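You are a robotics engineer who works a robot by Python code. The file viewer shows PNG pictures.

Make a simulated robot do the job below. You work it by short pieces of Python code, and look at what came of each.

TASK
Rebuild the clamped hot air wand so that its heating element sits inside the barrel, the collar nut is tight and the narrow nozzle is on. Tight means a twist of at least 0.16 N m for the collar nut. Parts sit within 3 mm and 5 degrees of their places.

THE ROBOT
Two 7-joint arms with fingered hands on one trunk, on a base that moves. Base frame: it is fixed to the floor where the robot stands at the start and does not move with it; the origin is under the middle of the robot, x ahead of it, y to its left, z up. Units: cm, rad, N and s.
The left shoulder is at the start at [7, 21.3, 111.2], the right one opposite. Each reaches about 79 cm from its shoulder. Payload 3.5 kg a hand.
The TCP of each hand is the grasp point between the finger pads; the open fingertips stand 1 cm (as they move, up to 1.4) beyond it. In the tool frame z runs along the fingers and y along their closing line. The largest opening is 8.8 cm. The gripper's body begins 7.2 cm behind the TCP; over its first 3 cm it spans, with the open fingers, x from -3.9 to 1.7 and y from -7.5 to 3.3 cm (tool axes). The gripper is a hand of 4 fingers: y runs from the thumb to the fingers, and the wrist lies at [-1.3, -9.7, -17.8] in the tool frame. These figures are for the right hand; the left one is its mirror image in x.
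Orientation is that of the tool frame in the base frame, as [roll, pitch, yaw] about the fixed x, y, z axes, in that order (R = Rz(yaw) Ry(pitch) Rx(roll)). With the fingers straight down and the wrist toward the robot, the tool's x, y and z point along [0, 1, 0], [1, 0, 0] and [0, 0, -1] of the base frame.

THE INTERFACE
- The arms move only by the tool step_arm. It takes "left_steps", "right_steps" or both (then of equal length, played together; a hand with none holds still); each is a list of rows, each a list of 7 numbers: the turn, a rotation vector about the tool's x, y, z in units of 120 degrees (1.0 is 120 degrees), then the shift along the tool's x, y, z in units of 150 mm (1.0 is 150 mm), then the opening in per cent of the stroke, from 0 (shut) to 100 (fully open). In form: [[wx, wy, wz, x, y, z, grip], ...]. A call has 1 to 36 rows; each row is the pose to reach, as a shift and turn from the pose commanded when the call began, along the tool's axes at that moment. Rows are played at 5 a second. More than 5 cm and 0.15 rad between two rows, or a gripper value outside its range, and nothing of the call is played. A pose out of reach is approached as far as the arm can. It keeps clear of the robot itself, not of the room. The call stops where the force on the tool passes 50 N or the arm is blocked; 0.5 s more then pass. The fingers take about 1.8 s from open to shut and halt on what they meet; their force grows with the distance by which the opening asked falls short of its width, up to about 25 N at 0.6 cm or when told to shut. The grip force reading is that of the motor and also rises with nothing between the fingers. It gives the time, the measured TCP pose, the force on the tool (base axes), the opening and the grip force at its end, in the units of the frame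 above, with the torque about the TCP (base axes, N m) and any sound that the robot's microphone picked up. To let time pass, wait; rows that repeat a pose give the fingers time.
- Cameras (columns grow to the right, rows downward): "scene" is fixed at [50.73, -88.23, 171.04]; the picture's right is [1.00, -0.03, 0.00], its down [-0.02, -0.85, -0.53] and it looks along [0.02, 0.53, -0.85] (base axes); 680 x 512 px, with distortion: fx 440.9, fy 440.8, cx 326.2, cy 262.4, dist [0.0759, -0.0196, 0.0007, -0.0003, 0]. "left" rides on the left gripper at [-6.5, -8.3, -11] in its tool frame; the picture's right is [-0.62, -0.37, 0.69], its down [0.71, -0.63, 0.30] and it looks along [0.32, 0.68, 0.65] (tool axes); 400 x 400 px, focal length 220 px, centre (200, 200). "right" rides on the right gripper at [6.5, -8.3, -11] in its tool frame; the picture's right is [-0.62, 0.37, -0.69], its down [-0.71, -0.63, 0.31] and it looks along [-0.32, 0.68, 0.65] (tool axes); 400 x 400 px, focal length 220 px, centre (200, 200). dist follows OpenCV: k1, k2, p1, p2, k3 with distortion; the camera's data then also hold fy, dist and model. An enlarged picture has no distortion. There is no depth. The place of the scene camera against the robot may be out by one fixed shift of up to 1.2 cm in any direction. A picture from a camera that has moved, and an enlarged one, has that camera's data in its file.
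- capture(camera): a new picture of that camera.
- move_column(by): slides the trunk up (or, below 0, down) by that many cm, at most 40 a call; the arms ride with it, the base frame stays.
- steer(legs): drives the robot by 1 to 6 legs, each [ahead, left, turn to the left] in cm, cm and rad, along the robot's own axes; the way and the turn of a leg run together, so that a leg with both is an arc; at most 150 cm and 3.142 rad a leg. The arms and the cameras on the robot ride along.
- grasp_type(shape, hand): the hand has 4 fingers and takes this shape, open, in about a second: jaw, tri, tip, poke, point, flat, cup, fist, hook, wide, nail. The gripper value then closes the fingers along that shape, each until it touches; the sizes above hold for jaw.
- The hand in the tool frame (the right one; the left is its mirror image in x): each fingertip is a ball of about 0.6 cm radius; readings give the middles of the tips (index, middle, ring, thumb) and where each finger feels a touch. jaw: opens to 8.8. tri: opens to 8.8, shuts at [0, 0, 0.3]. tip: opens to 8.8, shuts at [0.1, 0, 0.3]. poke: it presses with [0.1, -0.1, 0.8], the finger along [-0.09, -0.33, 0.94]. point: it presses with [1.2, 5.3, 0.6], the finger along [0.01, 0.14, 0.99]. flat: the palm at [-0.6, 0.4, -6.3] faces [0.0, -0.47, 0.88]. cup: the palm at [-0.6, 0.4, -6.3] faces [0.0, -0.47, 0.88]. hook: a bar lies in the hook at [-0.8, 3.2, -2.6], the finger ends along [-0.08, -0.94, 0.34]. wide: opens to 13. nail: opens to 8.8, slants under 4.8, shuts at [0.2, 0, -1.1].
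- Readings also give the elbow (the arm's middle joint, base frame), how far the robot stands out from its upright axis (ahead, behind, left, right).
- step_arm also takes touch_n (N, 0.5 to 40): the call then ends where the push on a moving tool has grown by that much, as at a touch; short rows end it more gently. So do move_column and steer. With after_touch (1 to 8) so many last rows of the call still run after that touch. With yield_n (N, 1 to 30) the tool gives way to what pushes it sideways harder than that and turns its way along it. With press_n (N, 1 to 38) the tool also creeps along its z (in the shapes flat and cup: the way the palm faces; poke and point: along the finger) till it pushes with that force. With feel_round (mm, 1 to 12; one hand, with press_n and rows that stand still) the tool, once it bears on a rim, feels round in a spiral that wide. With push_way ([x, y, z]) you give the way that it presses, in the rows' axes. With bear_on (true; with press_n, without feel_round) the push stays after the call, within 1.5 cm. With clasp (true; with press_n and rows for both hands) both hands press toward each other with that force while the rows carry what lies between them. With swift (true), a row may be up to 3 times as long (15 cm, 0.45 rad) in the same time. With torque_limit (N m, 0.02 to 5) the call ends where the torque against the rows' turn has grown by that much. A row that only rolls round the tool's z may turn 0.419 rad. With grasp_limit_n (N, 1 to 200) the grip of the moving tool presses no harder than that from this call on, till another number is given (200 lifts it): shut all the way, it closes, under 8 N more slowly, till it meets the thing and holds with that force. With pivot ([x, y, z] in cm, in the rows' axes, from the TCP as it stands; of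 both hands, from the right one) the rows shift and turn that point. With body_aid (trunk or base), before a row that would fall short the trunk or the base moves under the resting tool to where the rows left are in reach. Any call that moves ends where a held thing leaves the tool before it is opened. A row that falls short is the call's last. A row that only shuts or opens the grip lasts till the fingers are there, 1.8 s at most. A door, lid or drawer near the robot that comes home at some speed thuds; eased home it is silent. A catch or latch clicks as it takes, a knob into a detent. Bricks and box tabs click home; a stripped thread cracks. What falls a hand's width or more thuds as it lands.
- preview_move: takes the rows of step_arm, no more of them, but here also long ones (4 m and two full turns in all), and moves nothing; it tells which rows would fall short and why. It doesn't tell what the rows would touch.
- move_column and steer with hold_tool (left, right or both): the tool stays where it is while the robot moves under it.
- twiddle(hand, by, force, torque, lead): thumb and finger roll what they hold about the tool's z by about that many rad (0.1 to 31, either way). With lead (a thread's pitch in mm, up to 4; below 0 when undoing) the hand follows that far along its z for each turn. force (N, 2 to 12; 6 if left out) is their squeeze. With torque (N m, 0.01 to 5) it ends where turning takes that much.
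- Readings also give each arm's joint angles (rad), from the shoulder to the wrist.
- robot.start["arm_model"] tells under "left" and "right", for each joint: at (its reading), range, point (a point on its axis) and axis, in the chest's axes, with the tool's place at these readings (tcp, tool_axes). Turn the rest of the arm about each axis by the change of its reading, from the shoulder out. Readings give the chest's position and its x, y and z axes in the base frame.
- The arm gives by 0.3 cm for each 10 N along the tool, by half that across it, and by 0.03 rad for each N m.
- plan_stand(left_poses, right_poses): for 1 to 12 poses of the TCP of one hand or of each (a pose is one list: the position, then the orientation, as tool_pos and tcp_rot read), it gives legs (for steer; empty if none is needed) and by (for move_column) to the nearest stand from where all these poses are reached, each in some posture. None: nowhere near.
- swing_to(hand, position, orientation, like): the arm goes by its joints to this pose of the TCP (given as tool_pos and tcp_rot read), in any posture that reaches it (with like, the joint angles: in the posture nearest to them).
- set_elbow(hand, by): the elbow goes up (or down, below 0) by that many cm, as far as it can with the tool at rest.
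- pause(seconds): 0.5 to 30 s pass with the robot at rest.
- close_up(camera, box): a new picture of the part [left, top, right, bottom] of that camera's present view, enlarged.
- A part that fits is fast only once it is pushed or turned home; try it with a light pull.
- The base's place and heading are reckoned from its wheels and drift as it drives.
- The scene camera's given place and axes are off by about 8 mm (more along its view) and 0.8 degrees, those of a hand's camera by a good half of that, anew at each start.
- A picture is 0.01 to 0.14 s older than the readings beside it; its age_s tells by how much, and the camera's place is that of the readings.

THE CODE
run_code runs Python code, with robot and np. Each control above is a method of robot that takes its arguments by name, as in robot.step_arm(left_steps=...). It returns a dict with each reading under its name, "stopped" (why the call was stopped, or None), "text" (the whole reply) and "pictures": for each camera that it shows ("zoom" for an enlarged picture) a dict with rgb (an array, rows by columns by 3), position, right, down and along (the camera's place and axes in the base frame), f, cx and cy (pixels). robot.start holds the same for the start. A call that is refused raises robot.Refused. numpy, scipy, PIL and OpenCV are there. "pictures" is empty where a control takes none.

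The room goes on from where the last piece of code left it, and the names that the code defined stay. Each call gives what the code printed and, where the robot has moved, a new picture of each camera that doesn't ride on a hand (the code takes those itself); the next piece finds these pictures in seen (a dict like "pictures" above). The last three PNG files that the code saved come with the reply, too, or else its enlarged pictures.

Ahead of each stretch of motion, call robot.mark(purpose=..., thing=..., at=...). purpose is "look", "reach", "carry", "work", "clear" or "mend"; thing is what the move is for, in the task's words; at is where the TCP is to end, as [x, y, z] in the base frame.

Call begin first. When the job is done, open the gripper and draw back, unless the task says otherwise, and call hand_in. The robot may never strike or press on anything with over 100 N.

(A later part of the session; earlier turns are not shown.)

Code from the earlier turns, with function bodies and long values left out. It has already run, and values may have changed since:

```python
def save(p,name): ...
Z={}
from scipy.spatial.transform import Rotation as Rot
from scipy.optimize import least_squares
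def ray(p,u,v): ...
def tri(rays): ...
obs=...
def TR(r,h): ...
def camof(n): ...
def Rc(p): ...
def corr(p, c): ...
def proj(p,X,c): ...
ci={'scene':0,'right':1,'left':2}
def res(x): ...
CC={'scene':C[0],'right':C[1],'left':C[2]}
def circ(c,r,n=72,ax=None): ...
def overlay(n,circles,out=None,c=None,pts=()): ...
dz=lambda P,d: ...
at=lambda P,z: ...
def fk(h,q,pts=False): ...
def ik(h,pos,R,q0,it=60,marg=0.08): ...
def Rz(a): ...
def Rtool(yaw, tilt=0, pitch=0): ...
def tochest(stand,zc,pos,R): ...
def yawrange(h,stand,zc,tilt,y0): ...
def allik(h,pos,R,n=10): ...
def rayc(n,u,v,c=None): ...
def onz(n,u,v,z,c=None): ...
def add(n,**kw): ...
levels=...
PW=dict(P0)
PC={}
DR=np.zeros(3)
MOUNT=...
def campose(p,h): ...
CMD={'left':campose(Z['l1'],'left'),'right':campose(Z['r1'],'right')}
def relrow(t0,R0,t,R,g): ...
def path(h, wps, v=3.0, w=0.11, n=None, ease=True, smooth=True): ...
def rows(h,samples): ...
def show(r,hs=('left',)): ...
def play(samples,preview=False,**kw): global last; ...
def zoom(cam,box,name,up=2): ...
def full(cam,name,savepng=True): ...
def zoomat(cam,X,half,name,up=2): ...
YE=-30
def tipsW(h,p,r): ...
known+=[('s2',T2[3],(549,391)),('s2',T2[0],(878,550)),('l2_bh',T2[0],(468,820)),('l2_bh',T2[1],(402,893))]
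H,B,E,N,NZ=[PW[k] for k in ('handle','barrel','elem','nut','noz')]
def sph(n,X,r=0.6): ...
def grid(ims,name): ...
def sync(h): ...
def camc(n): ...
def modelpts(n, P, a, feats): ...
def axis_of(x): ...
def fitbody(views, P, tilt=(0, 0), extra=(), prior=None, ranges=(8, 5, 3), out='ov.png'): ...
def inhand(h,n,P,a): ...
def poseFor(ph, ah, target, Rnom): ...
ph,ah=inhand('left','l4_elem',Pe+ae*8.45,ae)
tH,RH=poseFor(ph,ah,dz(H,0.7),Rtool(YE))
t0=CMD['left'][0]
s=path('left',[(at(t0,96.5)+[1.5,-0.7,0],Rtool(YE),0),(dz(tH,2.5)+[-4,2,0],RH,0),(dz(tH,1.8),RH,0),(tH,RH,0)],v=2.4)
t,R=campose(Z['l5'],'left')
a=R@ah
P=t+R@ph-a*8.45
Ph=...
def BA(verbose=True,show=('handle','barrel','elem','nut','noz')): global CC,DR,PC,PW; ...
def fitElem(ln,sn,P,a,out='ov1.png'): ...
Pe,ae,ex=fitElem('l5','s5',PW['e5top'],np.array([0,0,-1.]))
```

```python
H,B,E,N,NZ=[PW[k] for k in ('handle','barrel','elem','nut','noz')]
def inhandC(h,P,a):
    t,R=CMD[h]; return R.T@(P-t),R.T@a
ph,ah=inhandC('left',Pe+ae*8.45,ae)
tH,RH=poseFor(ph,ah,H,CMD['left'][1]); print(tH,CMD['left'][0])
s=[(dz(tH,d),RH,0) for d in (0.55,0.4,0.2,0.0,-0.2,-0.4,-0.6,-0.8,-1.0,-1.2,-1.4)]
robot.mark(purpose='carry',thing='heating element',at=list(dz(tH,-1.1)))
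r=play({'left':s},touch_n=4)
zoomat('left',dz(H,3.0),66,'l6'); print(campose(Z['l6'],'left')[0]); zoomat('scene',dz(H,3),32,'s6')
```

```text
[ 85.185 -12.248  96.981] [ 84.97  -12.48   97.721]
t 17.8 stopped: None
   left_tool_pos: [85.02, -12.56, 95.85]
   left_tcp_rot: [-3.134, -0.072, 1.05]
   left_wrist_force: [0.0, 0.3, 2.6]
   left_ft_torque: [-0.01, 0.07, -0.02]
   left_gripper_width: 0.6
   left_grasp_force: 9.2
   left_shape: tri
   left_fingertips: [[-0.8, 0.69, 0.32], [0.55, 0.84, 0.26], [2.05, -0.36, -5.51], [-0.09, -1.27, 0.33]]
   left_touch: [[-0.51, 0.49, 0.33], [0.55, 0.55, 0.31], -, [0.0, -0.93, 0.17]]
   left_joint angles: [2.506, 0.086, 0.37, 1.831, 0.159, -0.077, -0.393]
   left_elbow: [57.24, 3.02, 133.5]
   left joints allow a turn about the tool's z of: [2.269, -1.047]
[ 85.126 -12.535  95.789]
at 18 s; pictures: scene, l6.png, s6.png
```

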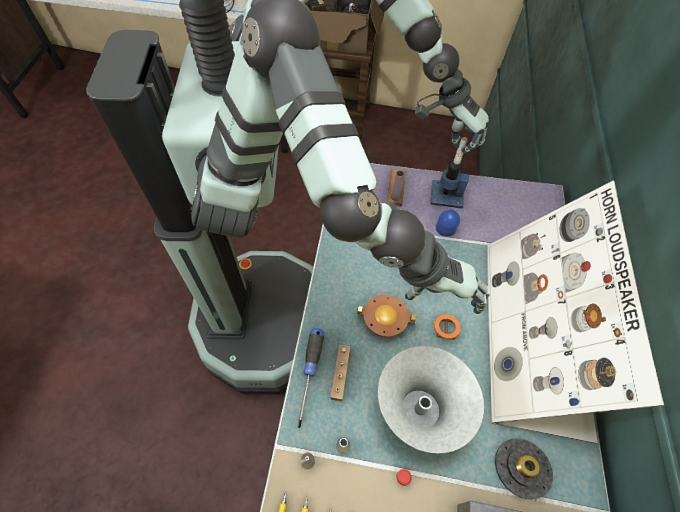

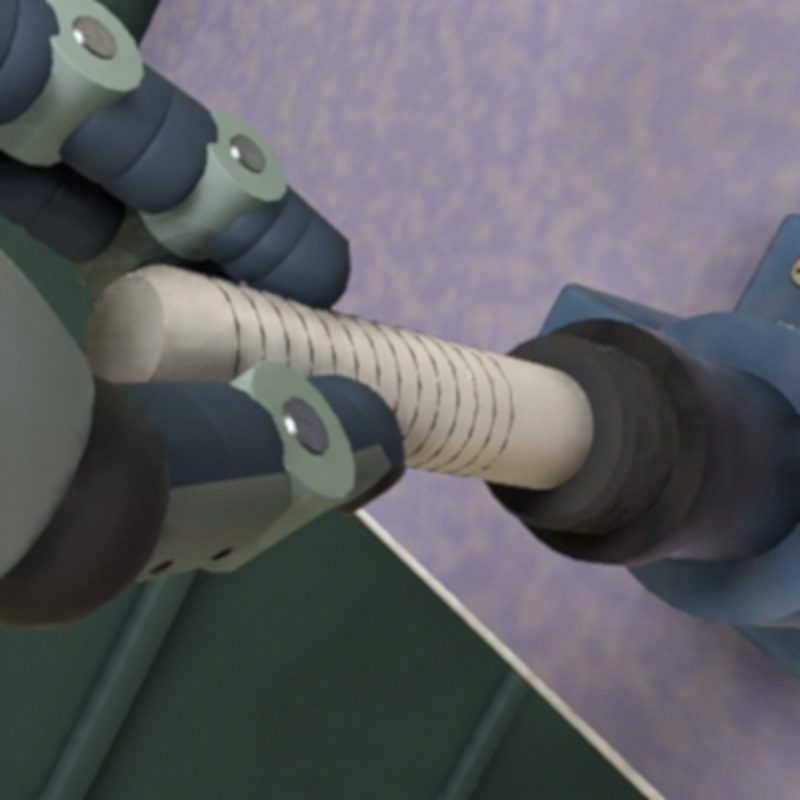

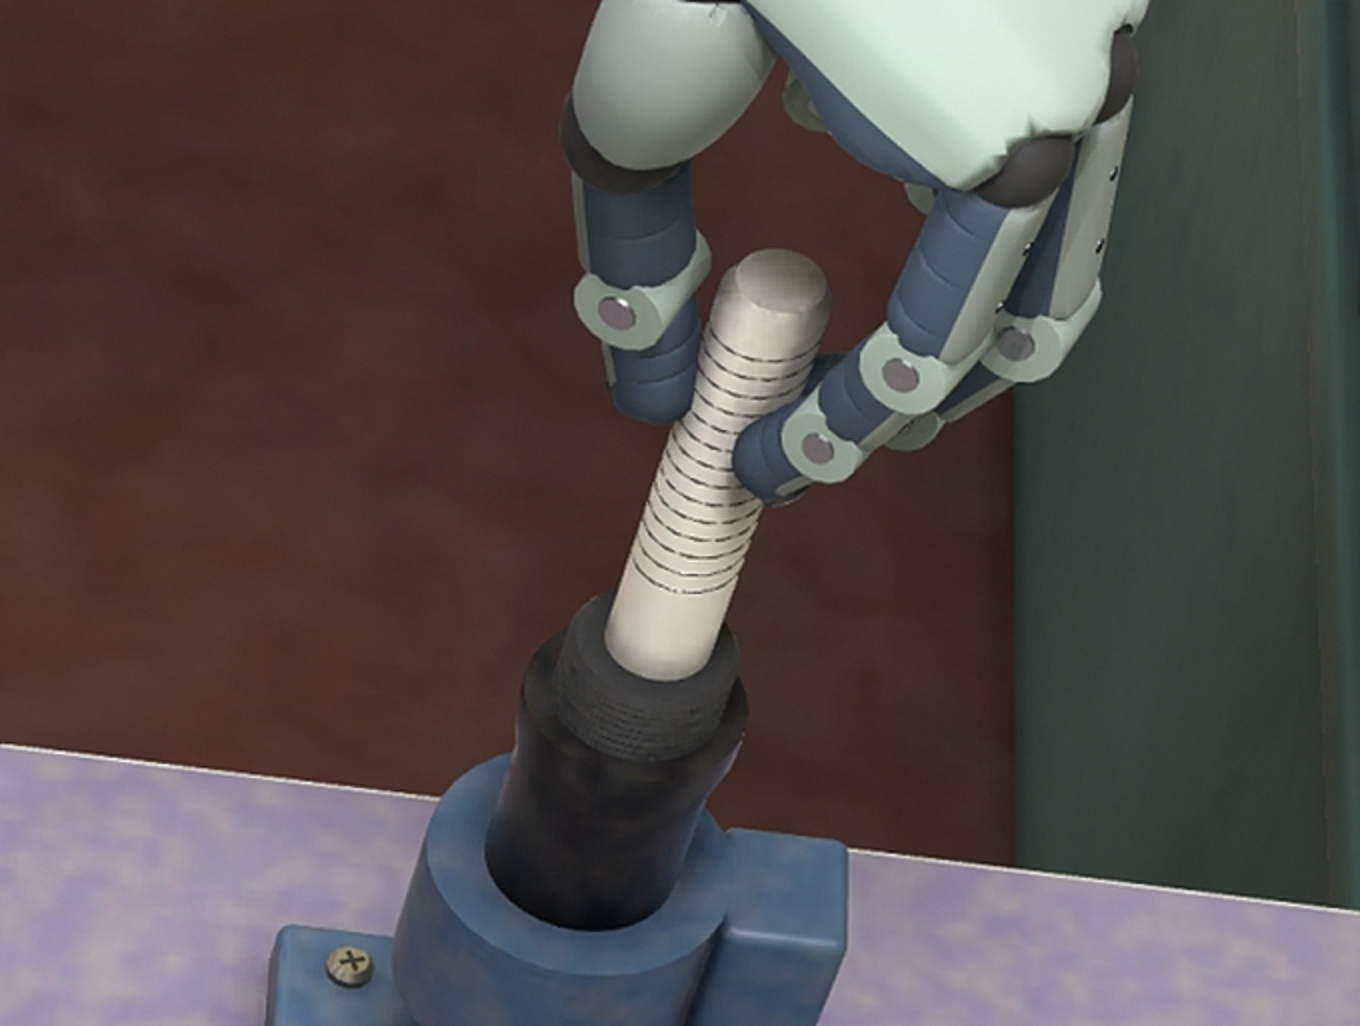

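```python
def fitHandle(ln,sn,out='ov2.png'):
    return fitbody({ln:lambda e:[('c',0,1.215,(-100,100)),('c',1.21,1.69,(-110,-70)),('c',1.21,1.69,(70,110))],
 sn:lambda e:[('c',0,1.215,(-130,130)),('c',1.21,1.69,(-120,-80)),('c',1.21,1.69,(80,120))]},H,(0,0),[],prior=[1,1,1,1e-4,1e-4],ranges=(6,4,3),out=out)[0]
Ph=fitHandle('l6','s6')
top=tri([rayc('l6',126,335),rayc('s6',781,281)]); print(top)
Pe,ae,ex=fitElem('l6','s6',top[0],np.array([0,0,-1.]))
print('bottom rel. socket',Pe+ae*ex[1]-Ph,'top',Pe-Ph)
```

```text
P [ 85.122 -12.259  90.359] tilt deg [-0.  0.] extra [] median res px 0.3249335482585523
(array([ 85.078, -12.352,  97.642]), [0.0, 0.0])
P [ 85.078 -12.339  97.655] tilt deg [0.618 0.765] extra [0.799 7.316] median res px 0.22960686940132347
bottom rel. socket [ 0.035  0.017 -0.019] top [-0.044 -0.08   7.296]
at 18 s; pictures: ov2.png, ov1.png
```

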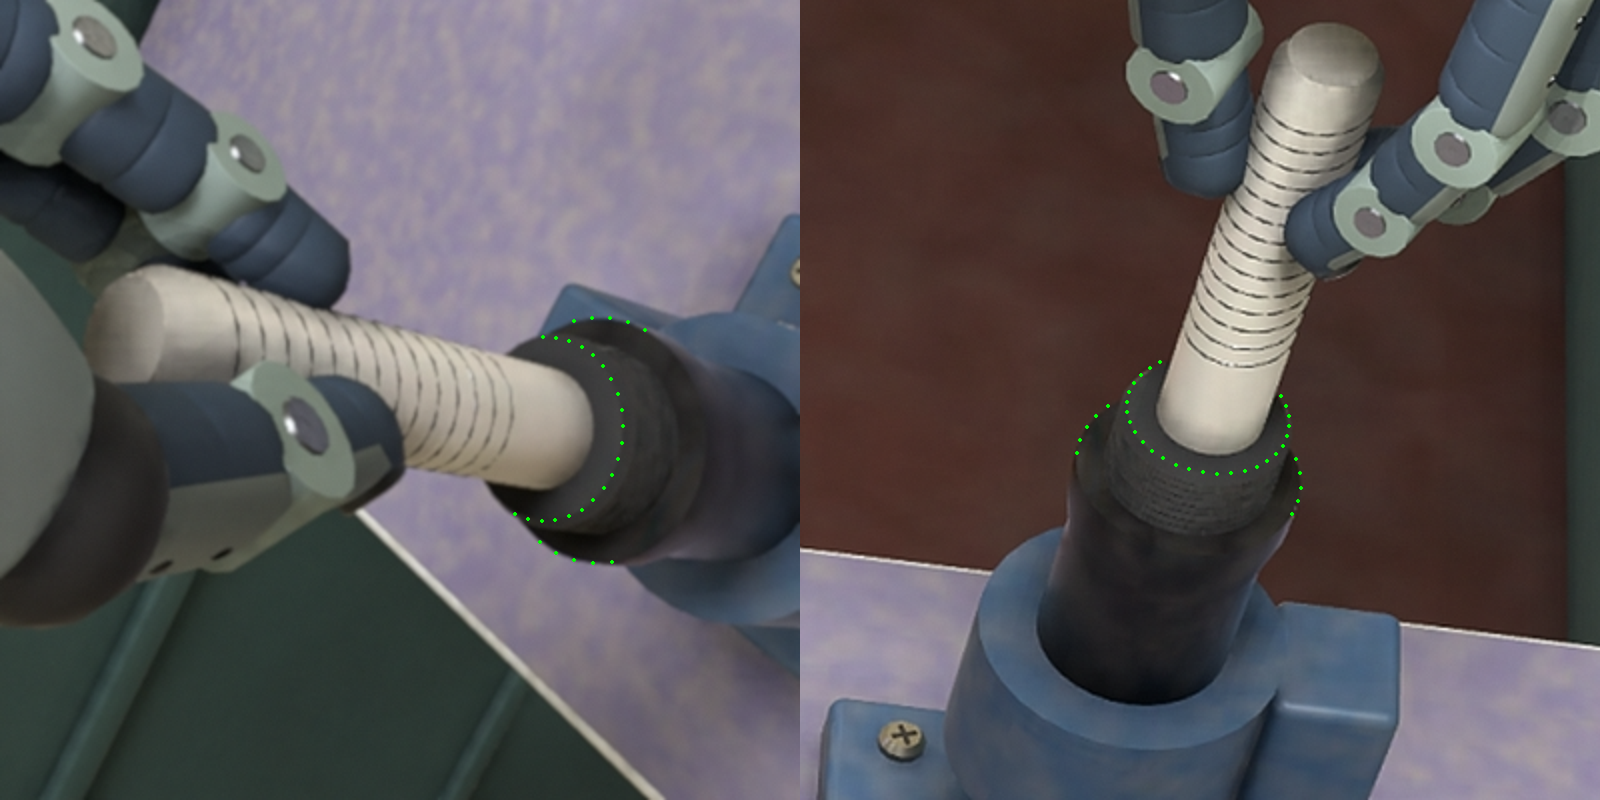

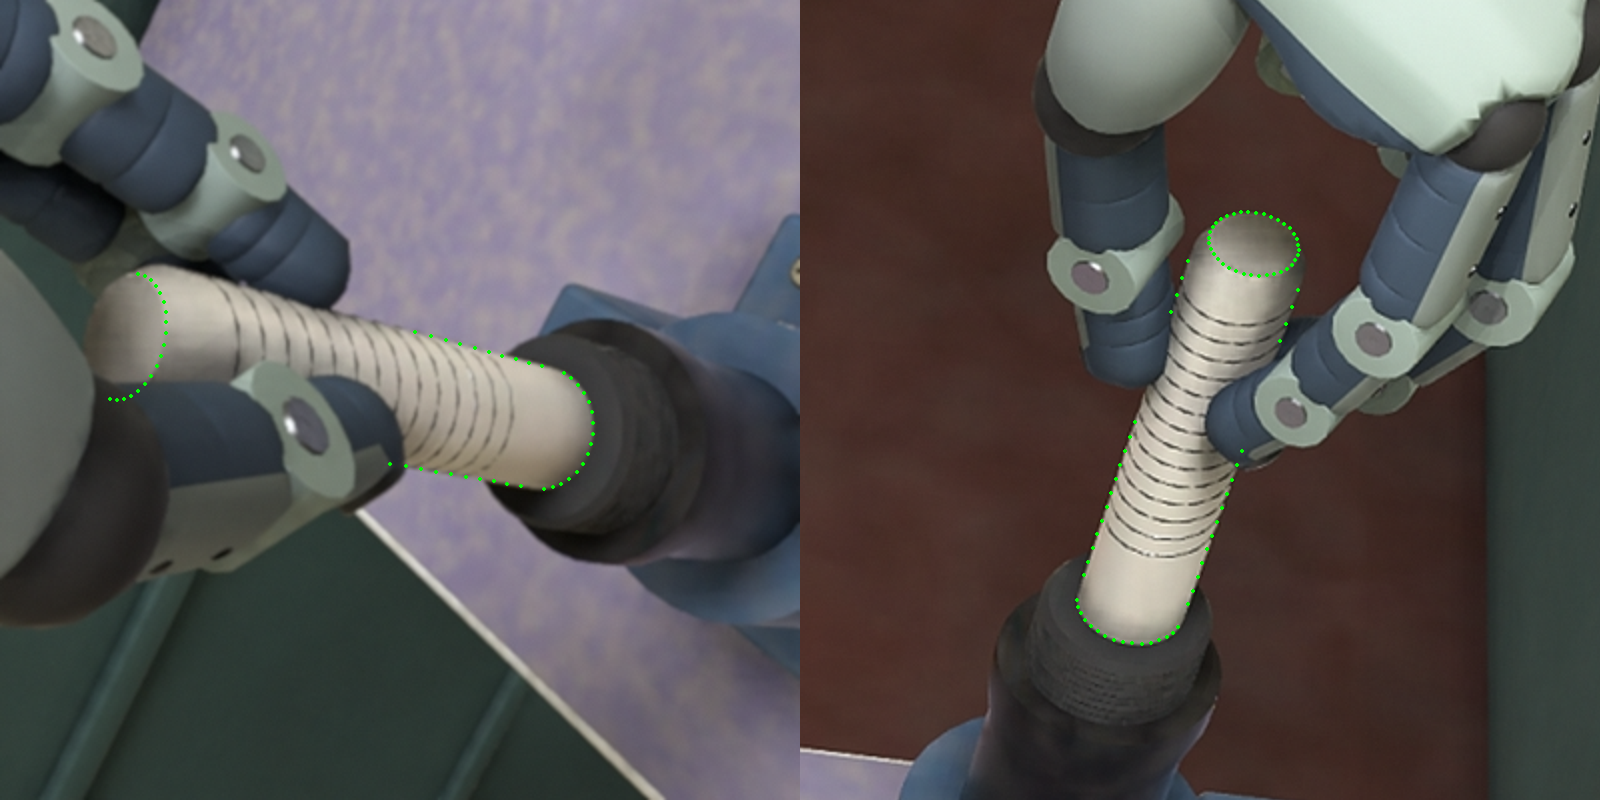

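```python
CMD['left']=(CMD['left'][0]+[-0.104,-0.18,0.045],CMD['left'][1])
t0,R0=CMD['left']
robot.mark(purpose='work',thing='heating element',at=list(dz(t0,-0.15)))
r=play({'left':[(dz(t0,-0.15)+[0.03,0.05,0],R0,0),(dz(t0,-0.22)+[0.03,0.05,0],R0,0)]})
robot.mark(purpose='clear',thing='heating element',at=list(dz(t0,5)))
r=play({'left':[(dz(t0,0.1),R0,40)]})
tB=at(B,86.3)
robot.mark(purpose='reach',thing='barrel',at=list(tB))
s=path('left',[(dz(t0,4.5),R0,45),(at(t0,101.0)+[-4,0,0],Rtool(YE),46),(at(B,93)+[1,0,0],Rtool(YE),46),(at(B,90),Rtool(YE),46),(tB,Rtool(YE),44)],v=2.6)
print(len(s))
r=play({'left':s})
zoomat('left',at(B,85),66,'l7'); print(campose(Z['l7'],'left')[0],CMD['left'][0]); zoomat('scene',dz(H,3),32,'s7')
```

```text
t 18.6 stopped: None
   left_tool_pos: [85.13, -12.52, 95.74]
   left_tcp_rot: [-3.135, -0.072, 1.047]
   left_wrist_force: [-0.9, -0.9, 6.2]
   left_ft_torque: [0.03, 0.02, 0.01]
   left_gripper_width: 0.63
   left_grasp_force: 11.9
   left_shape: tri
   left_fingertips: [[-0.76, 0.64, 0.35], [0.77, 0.8, 0.29], [2.05, -0.36, -5.51], [-0.1, -1.19, 0.29]]
   left_touch: [[-0.47, 0.51, 0.3], [0.55, 0.6, 0.29], -, [0.04, -0.91, 0.31]]
   left_joint angles: [2.503, 0.087, 0.368, 1.831, 0.157, -0.075, -0.396]
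   left_elbow: [57.39, 3.25, 133.29]
   left joints allow a turn about the tool's z of: [2.269, -1.047]
   heard: snap
t 19.2 stopped: None
   left_tool_pos: [85.02, -12.52, 95.76]
   left_tcp_rot: [-3.132, -0.072, 1.051]
   left_wrist_force: [-1.8, -0.9, 1.0]
   left_ft_torque: [0.01, 0.02, 0.04]
   left_gripper_width: 0.83
   left_grasp_force: 0.1
   left_shape: tri
   left_fingertips: [[-0.79, 0.9, 0.29], [0.82, 1.0, 0.39], [2.05, -0.36, -5.51], [-0.09, -1.55, 0.28]]
   left_touch: [[-0.41, 0.4, 0.34], [0.61, 0.5, 0.28], -, [-0.01, -0.86, 0.33]]
   left_joint angles: [2.498, 0.103, 0.389, 1.827, 0.183, -0.079, -0.407]
   left_elbow: [57.19, 3.7, 133.04]
   left joints allow a turn about the tool's z of: [2.269, -1.047]
15
t 22.7 stopped: None
   left_tool_pos: [71.85, -13.26, 86.33]
   left_tcp_rot: [3.139, 0.0, 1.048]
   left_wrist_force: [-1.3, 0.4, 0.4]
   left_ft_torque: [-0.01, 0.01, -0.01]
   left_gripper_width: 3.88
   left_grasp_force: 0.1
   left_shape: tri
   left_fingertips: [[-0.76, 2.56, 0.29], [0.83, 2.44, 0.32], [2.09, -0.63, -4.7], [0.05, -2.6, 0.28]]
   left_joint angles: [2.416, 0.073, 0.415, 2.318, 0.166, 0.482, -0.271]
   left_elbow: [59.14, 2.8, 131.5]
   left joints allow a turn about the tool's z of: [2.793, -0.524]
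[ 71.635 -13.396  86.192] [ 71.611 -13.227  86.3  ]
at 23 s; pictures: scene, l7.png, s7.png
```

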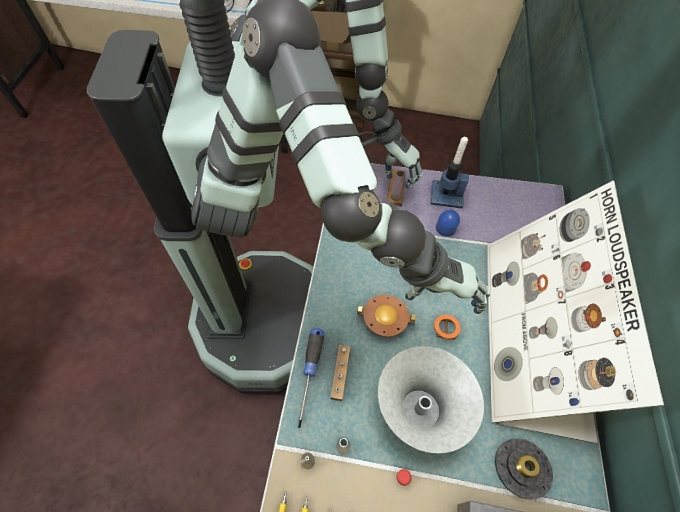

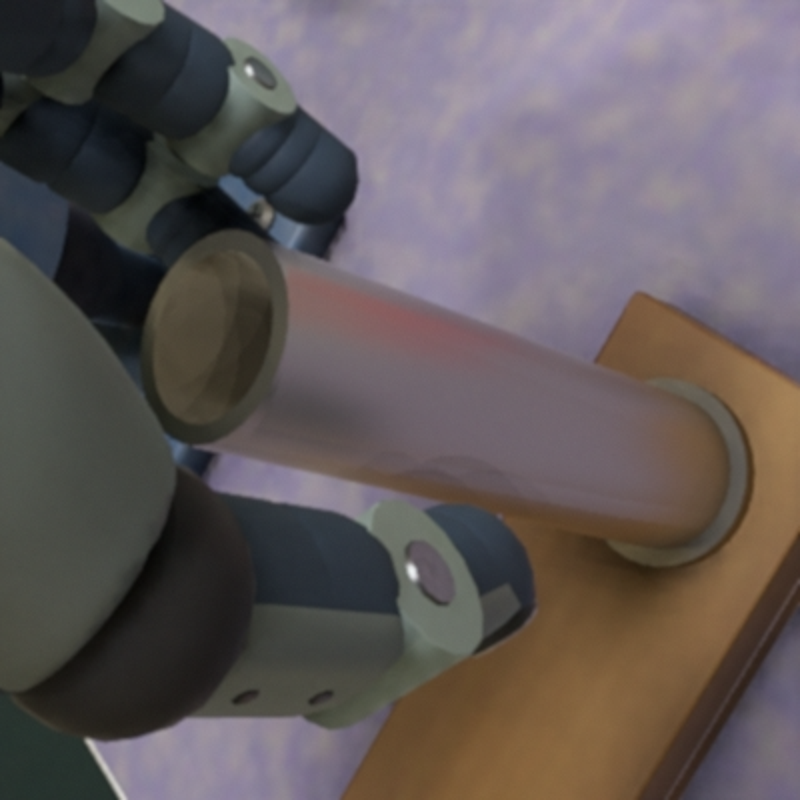

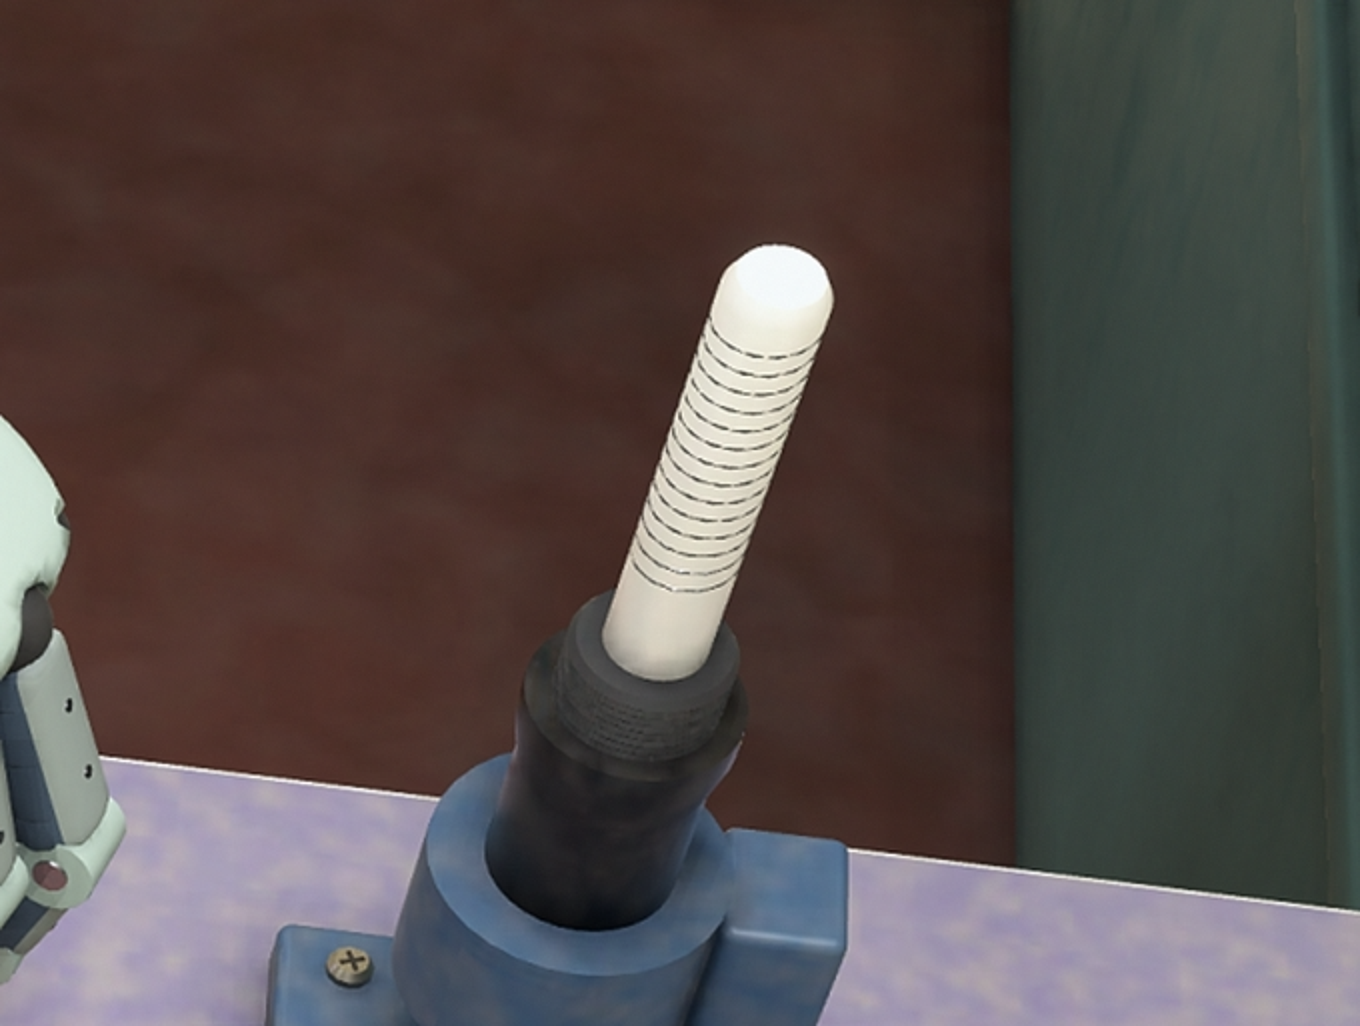

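```python
def fitBarrel(views,P,a=(0,0,-1.),prior=None,out='ov1.png',ranges=(8,5,3),extra=(1.05,8.6,1.3)):
    return fitbody(views,P,np.array(a)[:2],list(extra),prior=prior,out=out,ranges=ranges)
def toolpt(n,h,P):
    # point P (as seen with the picture's pose correction) in the tool frame
    o,Rw=corr(Z[n],camc(n)); q=Rw.T@(P-o)
    c=CC[h]; return MOUNT[h][0]+MOUNT[h][1]@(c[3:]+Rot.from_rotvec(c[:3]).as_matrix()@q)
P7=onz('l7',215,335,88.09); print(P7)
Pb,ab,ex=fitBarrel({'l7':lambda e:[('c',0,e[0],'full'),('c',0,0.85,'full'),('s',1,7.5,e[0]),('c',e[1],e[2],(-100,100))]},P7,prior=[1,1,1,0.003,0.003,0.005,0.1,0.05])
print('in tool',toolpt('l7','left',Pb),toolpt('l7','left',Pb+ab*8.6))
```

```text
[ 71.449 -13.345  88.09 ]
P [ 71.279 -13.353  88.293] tilt deg [ 0.025 -0.01 ] extra [1.049 8.615 1.291] median res px 0.24354036215651448
in tool [-0.14  -0.332 -2.1  ] [-0.137 -0.322  6.5  ]
at 23 s; pictures: ov1.png
```

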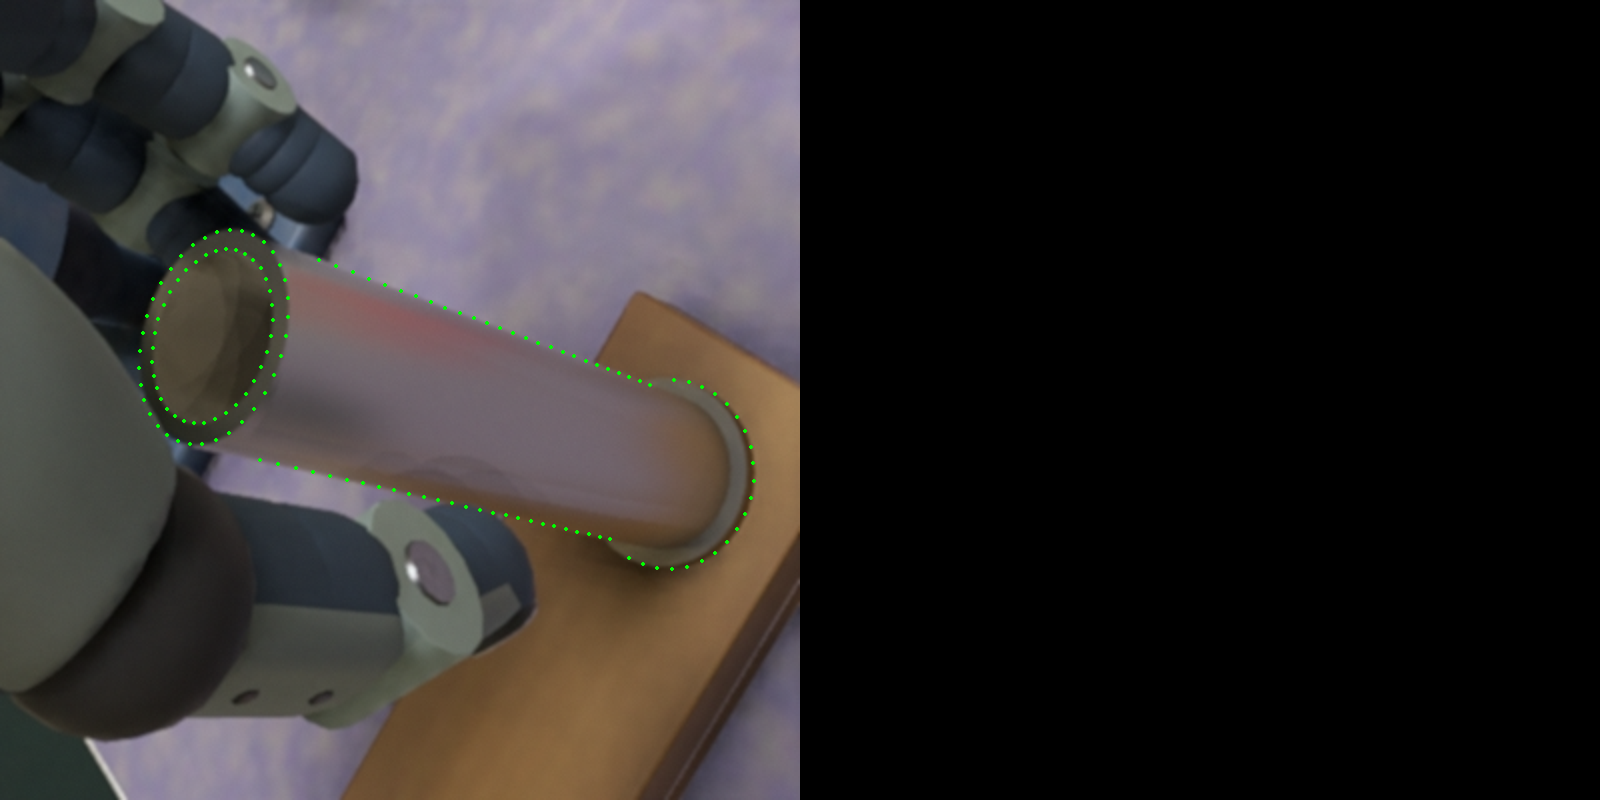

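```python
t0,R0=CMD['left']; t1=t0+R0@[0,-0.12,0]
r=play({'left':[(t1,R0,36),(t1,R0,0)]},grasp_limit_n=16)
robot.mark(purpose='carry',thing='barrel',at=list(dz(H,7.0)))
s=[(dz(t1,d),R0,0) for d in (0.3,0.8,1.5,2.4,3.5,4.8,6.0)]
r=play({'left':s})
zoomat('left',dz(CMD['left'][0],-1.3),66,'l8'); print(campose(Z['l8'],'left')[0],CMD['left'][0]); zoomat('scene',dz(CMD['left'][0],-4),32,'s8')
```

```text
t 24.4 stopped: None
   left_tool_pos: [71.52, -13.19, 86.19]
   left_tcp_rot: [3.139, 0.0, 1.048]
   left_wrist_force: [0.2, -0.1, -0.4]
   left_ft_torque: [0.0, 0.0, 0.03]
   left_gripper_width: 1.56
   left_grasp_force: 11.2
   left_shape: tri
   left_fingertips: [[-0.75, 1.36, 0.23], [0.82, 1.25, 0.35], [2.13, -0.61, -4.88], [-0.01, -1.33, 0.2]]
   left_touch: [[-0.7, 1.03, 0.34], [0.51, 0.86, 0.33], -, [-0.12, -0.94, 0.2]]
   left_joint angles: [2.416, 0.077, 0.414, 2.323, 0.166, 0.483, -0.274]
   left_elbow: [59.44, 2.54, 131.45]
   left joints allow a turn about the tool's z of: [2.793, -0.524]
t 26.2 stopped: None
   left_tool_pos: [71.54, -13.24, 92.35]
   left_tcp_rot: [3.139, 0.0, 1.048]
   left_wrist_force: [0.1, -0.2, -0.8]
   left_ft_torque: [-0.03, -0.02, 0.01]
   left_gripper_width: 1.35
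   left_grasp_force: 15.9
   left_shape: tri
   left_fingertips: [[-0.81, 1.5, 0.39], [0.78, 1.07, 0.31], [2.14, -0.42, -5.54], [0.0, -1.21, 0.17]]
   left_touch: [[-0.77, 1.05, 0.28], [0.41, 0.8, 0.4], -, [-0.08, -0.78, 0.13]]
   left_joint angles: [2.637, 0.12, 0.454, 2.361, 0.194, 0.293, -0.222]
   left_elbow: [53.86, 4.3, 135.53]
   left joints allow a turn about the tool's z of: [2.967, -0.698]
[ 71.328 -13.278  92.224] [ 71.507 -13.167  92.3  ]
at 26 s; pictures: scene, l8.png, s8.png
```

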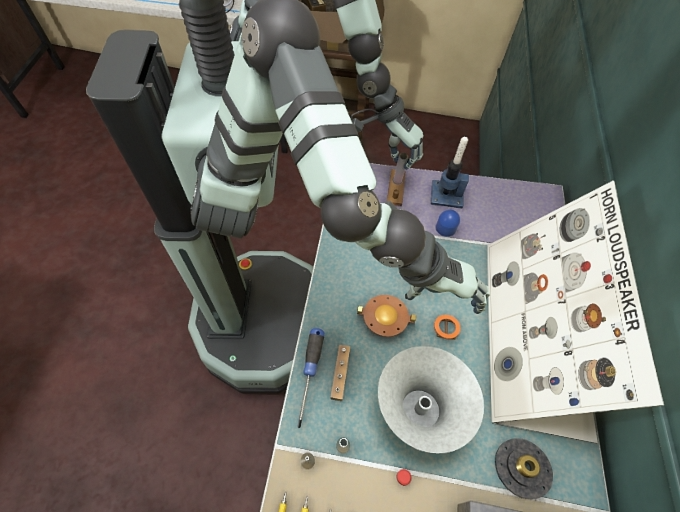

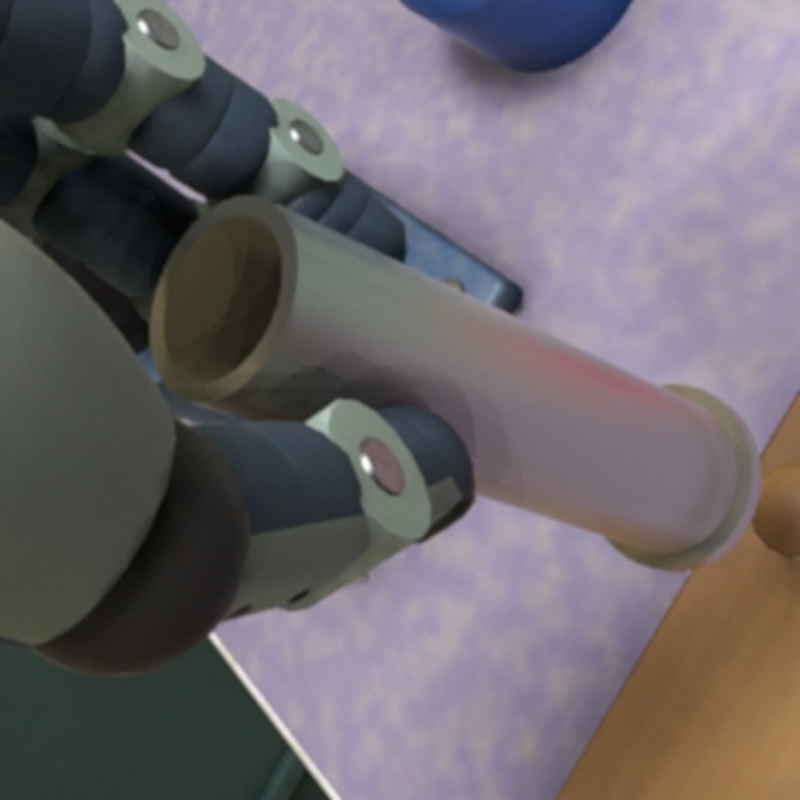

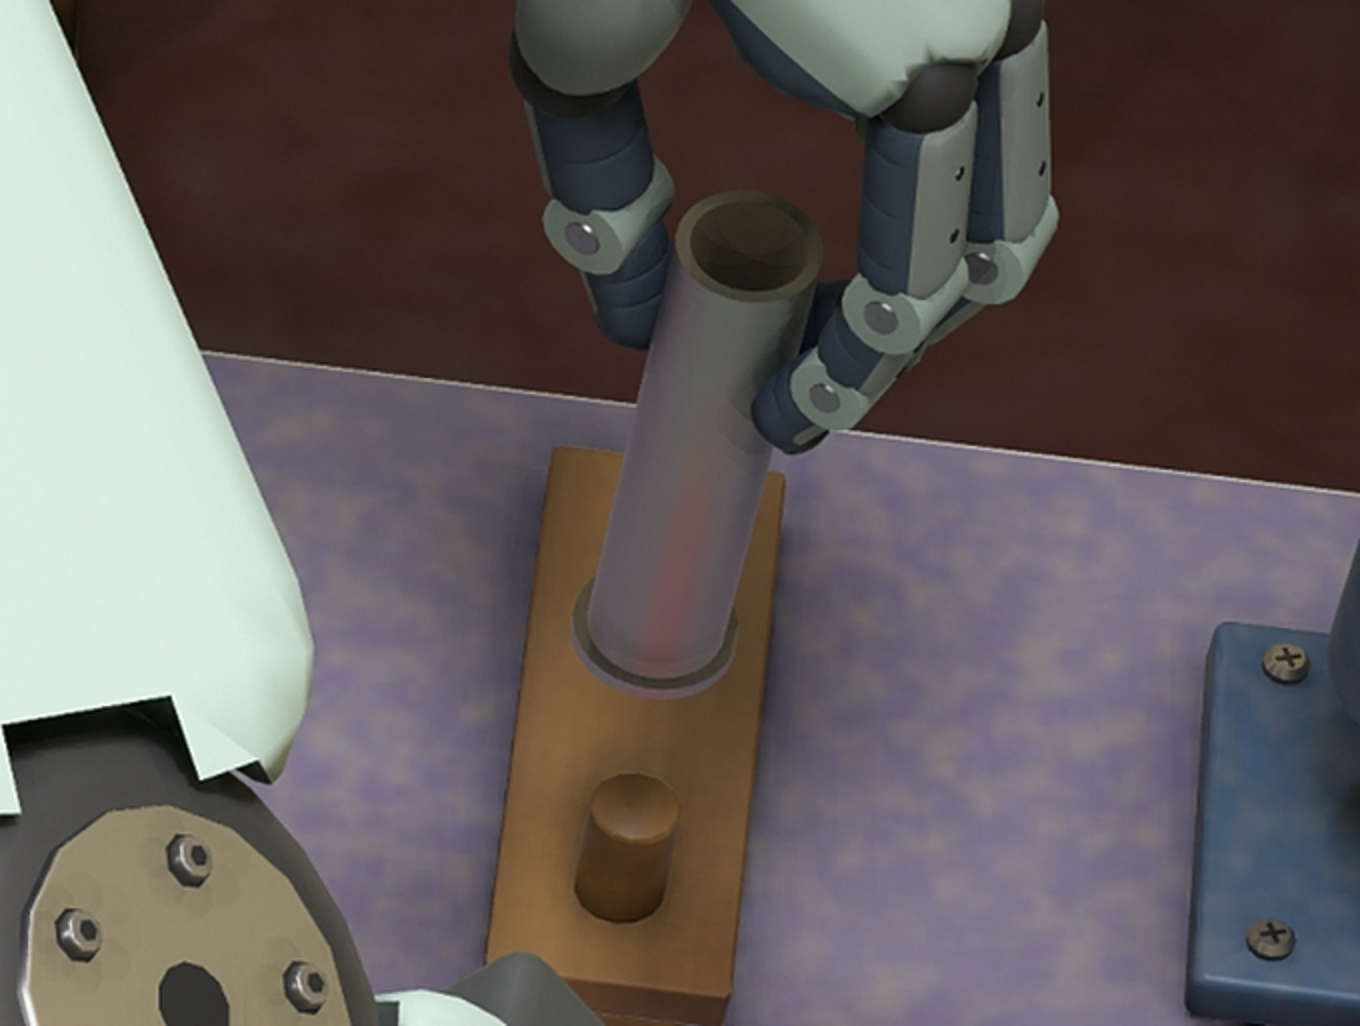

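```python
top=tri([rayc('l8',224,298),rayc('s8',749,246)]); bot=tri([rayc('l8',668,476),rayc('s8',655,627)]); print(top,bot)
a0=bot[0]-top[0]; a0/=-a0[2]
def barrelViews(ln,sn):
    return {ln:lambda e:[('c',0,e[0],'full'),('c',0,e[0]-0.2,'full'),('s',4.5,7.5,e[0]),('c',e[1]+0.2,e[2],(-100,100))],
            sn:lambda e:[('c',0,e[0],'full'),('c',0,e[0]-0.2,'full'),('s',4.5,7.5,e[0]),('c',e[1],e[2],(-100,100)),('c',e[1],e[0],(-60,60))]}
Pb,ab,ex=fitBarrel(barrelViews('l8','s8'),top[0],a0,ranges=(6,4,2))
print('in tool',toolpt('l8','left',Pb),toolpt('l8','left',Pb+ab*8.8))
```

```text
(array([ 71.505, -13.594,  94.127]), [0.09, 0.09]) (array([ 71.303, -13.234,  85.559]), [0.1, 0.1])
P [ 71.503 -13.646  94.086] tilt deg [-1.017  2.456] extra [1.079 8.554 1.3  ] median res px 0.26485084561919714
in tool [-0.23   0.337 -1.862] [0.012 0.005 6.928]
at 26 s; pictures: ov1.png
```

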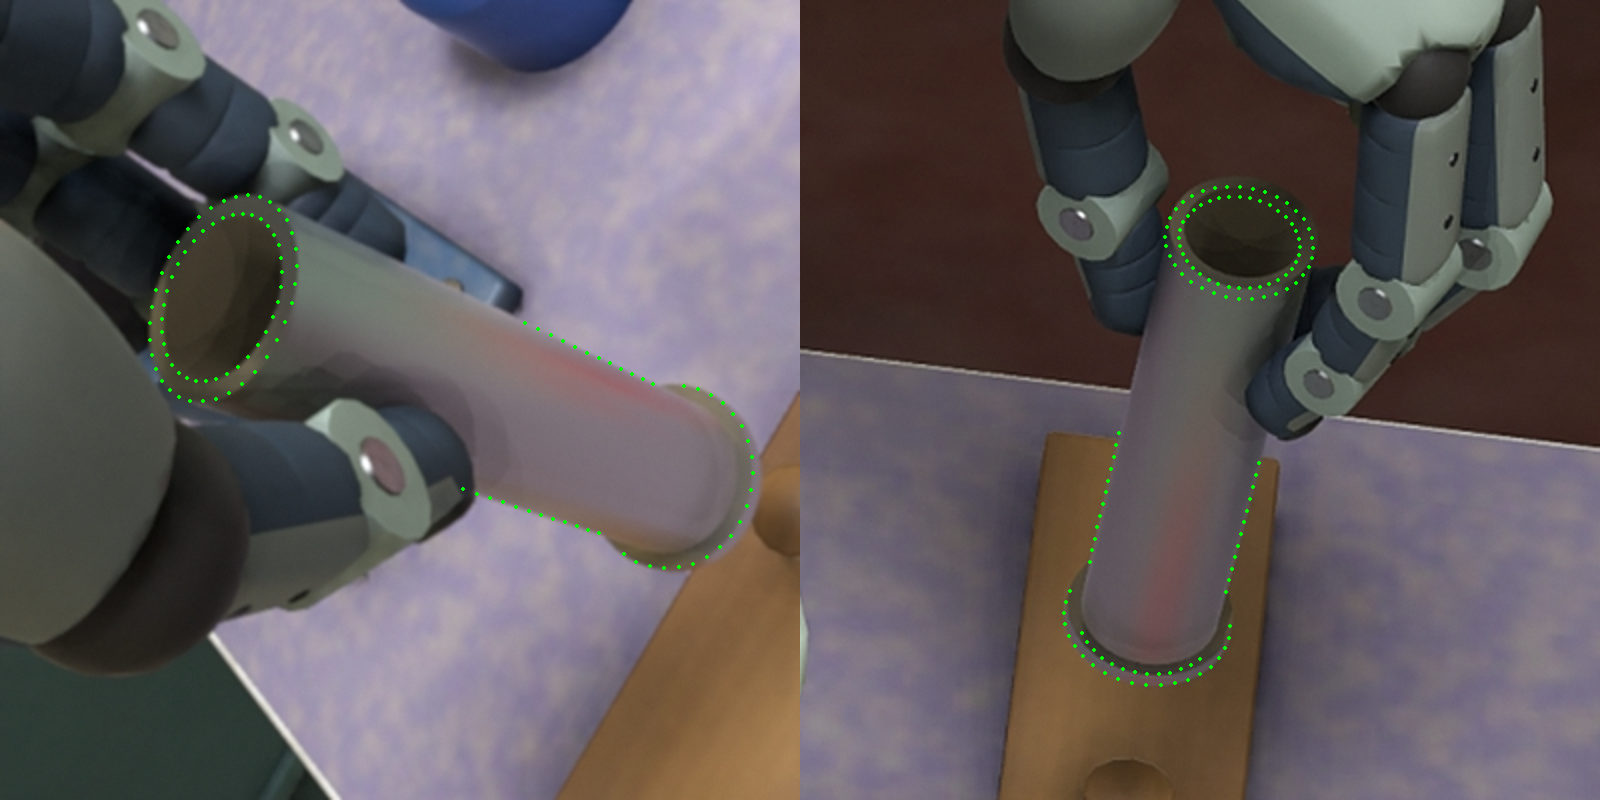

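```python
ph=toolpt('l8','left',Pb+ab*8.8); ah=ph-toolpt('l8','left',Pb); ah/=np.linalg.norm(ah)
ET=dz(H,7.35)
tH,RH=poseFor(ph,ah,dz(ET,0.7),Rtool(YE)); print(tH)
t0=CMD['left'][0]
s=path('left',[(at(t0,102.5)+[2.0,0,0],Rtool(YE),0),(dz(tH,2.2)+[-5,0,0],RH,0),(dz(tH,1.6),RH,0),(tH,RH,0)],v=2.5)
print(len(s)); 
r=play({'left':s})
zoomat('left',dz(ET,2.5),72,'l9'); print(campose(Z['l9'],'left')[0],CMD['left'][0]); zoomat('scene',dz(ET,1.0),38,'s9')
```

```text
[ 84.965 -11.956 105.296]
15
t 29.7 stopped: None
   left_tool_pos: [84.95, -12.04, 105.29]
   left_tcp_rot: [3.107, 0.024, 1.047]
   left_wrist_force: [0.1, 0.0, -0.5]
   left_ft_torque: [-0.01, -0.03, 0.0]
   left_gripper_width: 1.23
   left_grasp_force: 16.1
   left_shape: tri
   left_fingertips: [[-0.81, 1.41, 0.26], [0.7, 1.03, 0.3], [2.14, -0.42, -5.54], [0.12, -1.25, 0.17]]
   left_touch: [[-0.64, 1.04, 0.29], [0.42, 0.73, 0.45], -, [-0.06, -0.93, 0.33]]
   left_joint angles: [2.681, 0.202, 0.398, 1.784, 0.145, -0.309, -0.389]
   left_elbow: [53.29, 6.63, 135.87]
   left joints allow a turn about the tool's z of: [1.571, -1.222]
[ 84.979 -12.049 105.185] [ 84.965 -11.956 105.296]
at 30 s; pictures: scene, l9.png, s9.png
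```

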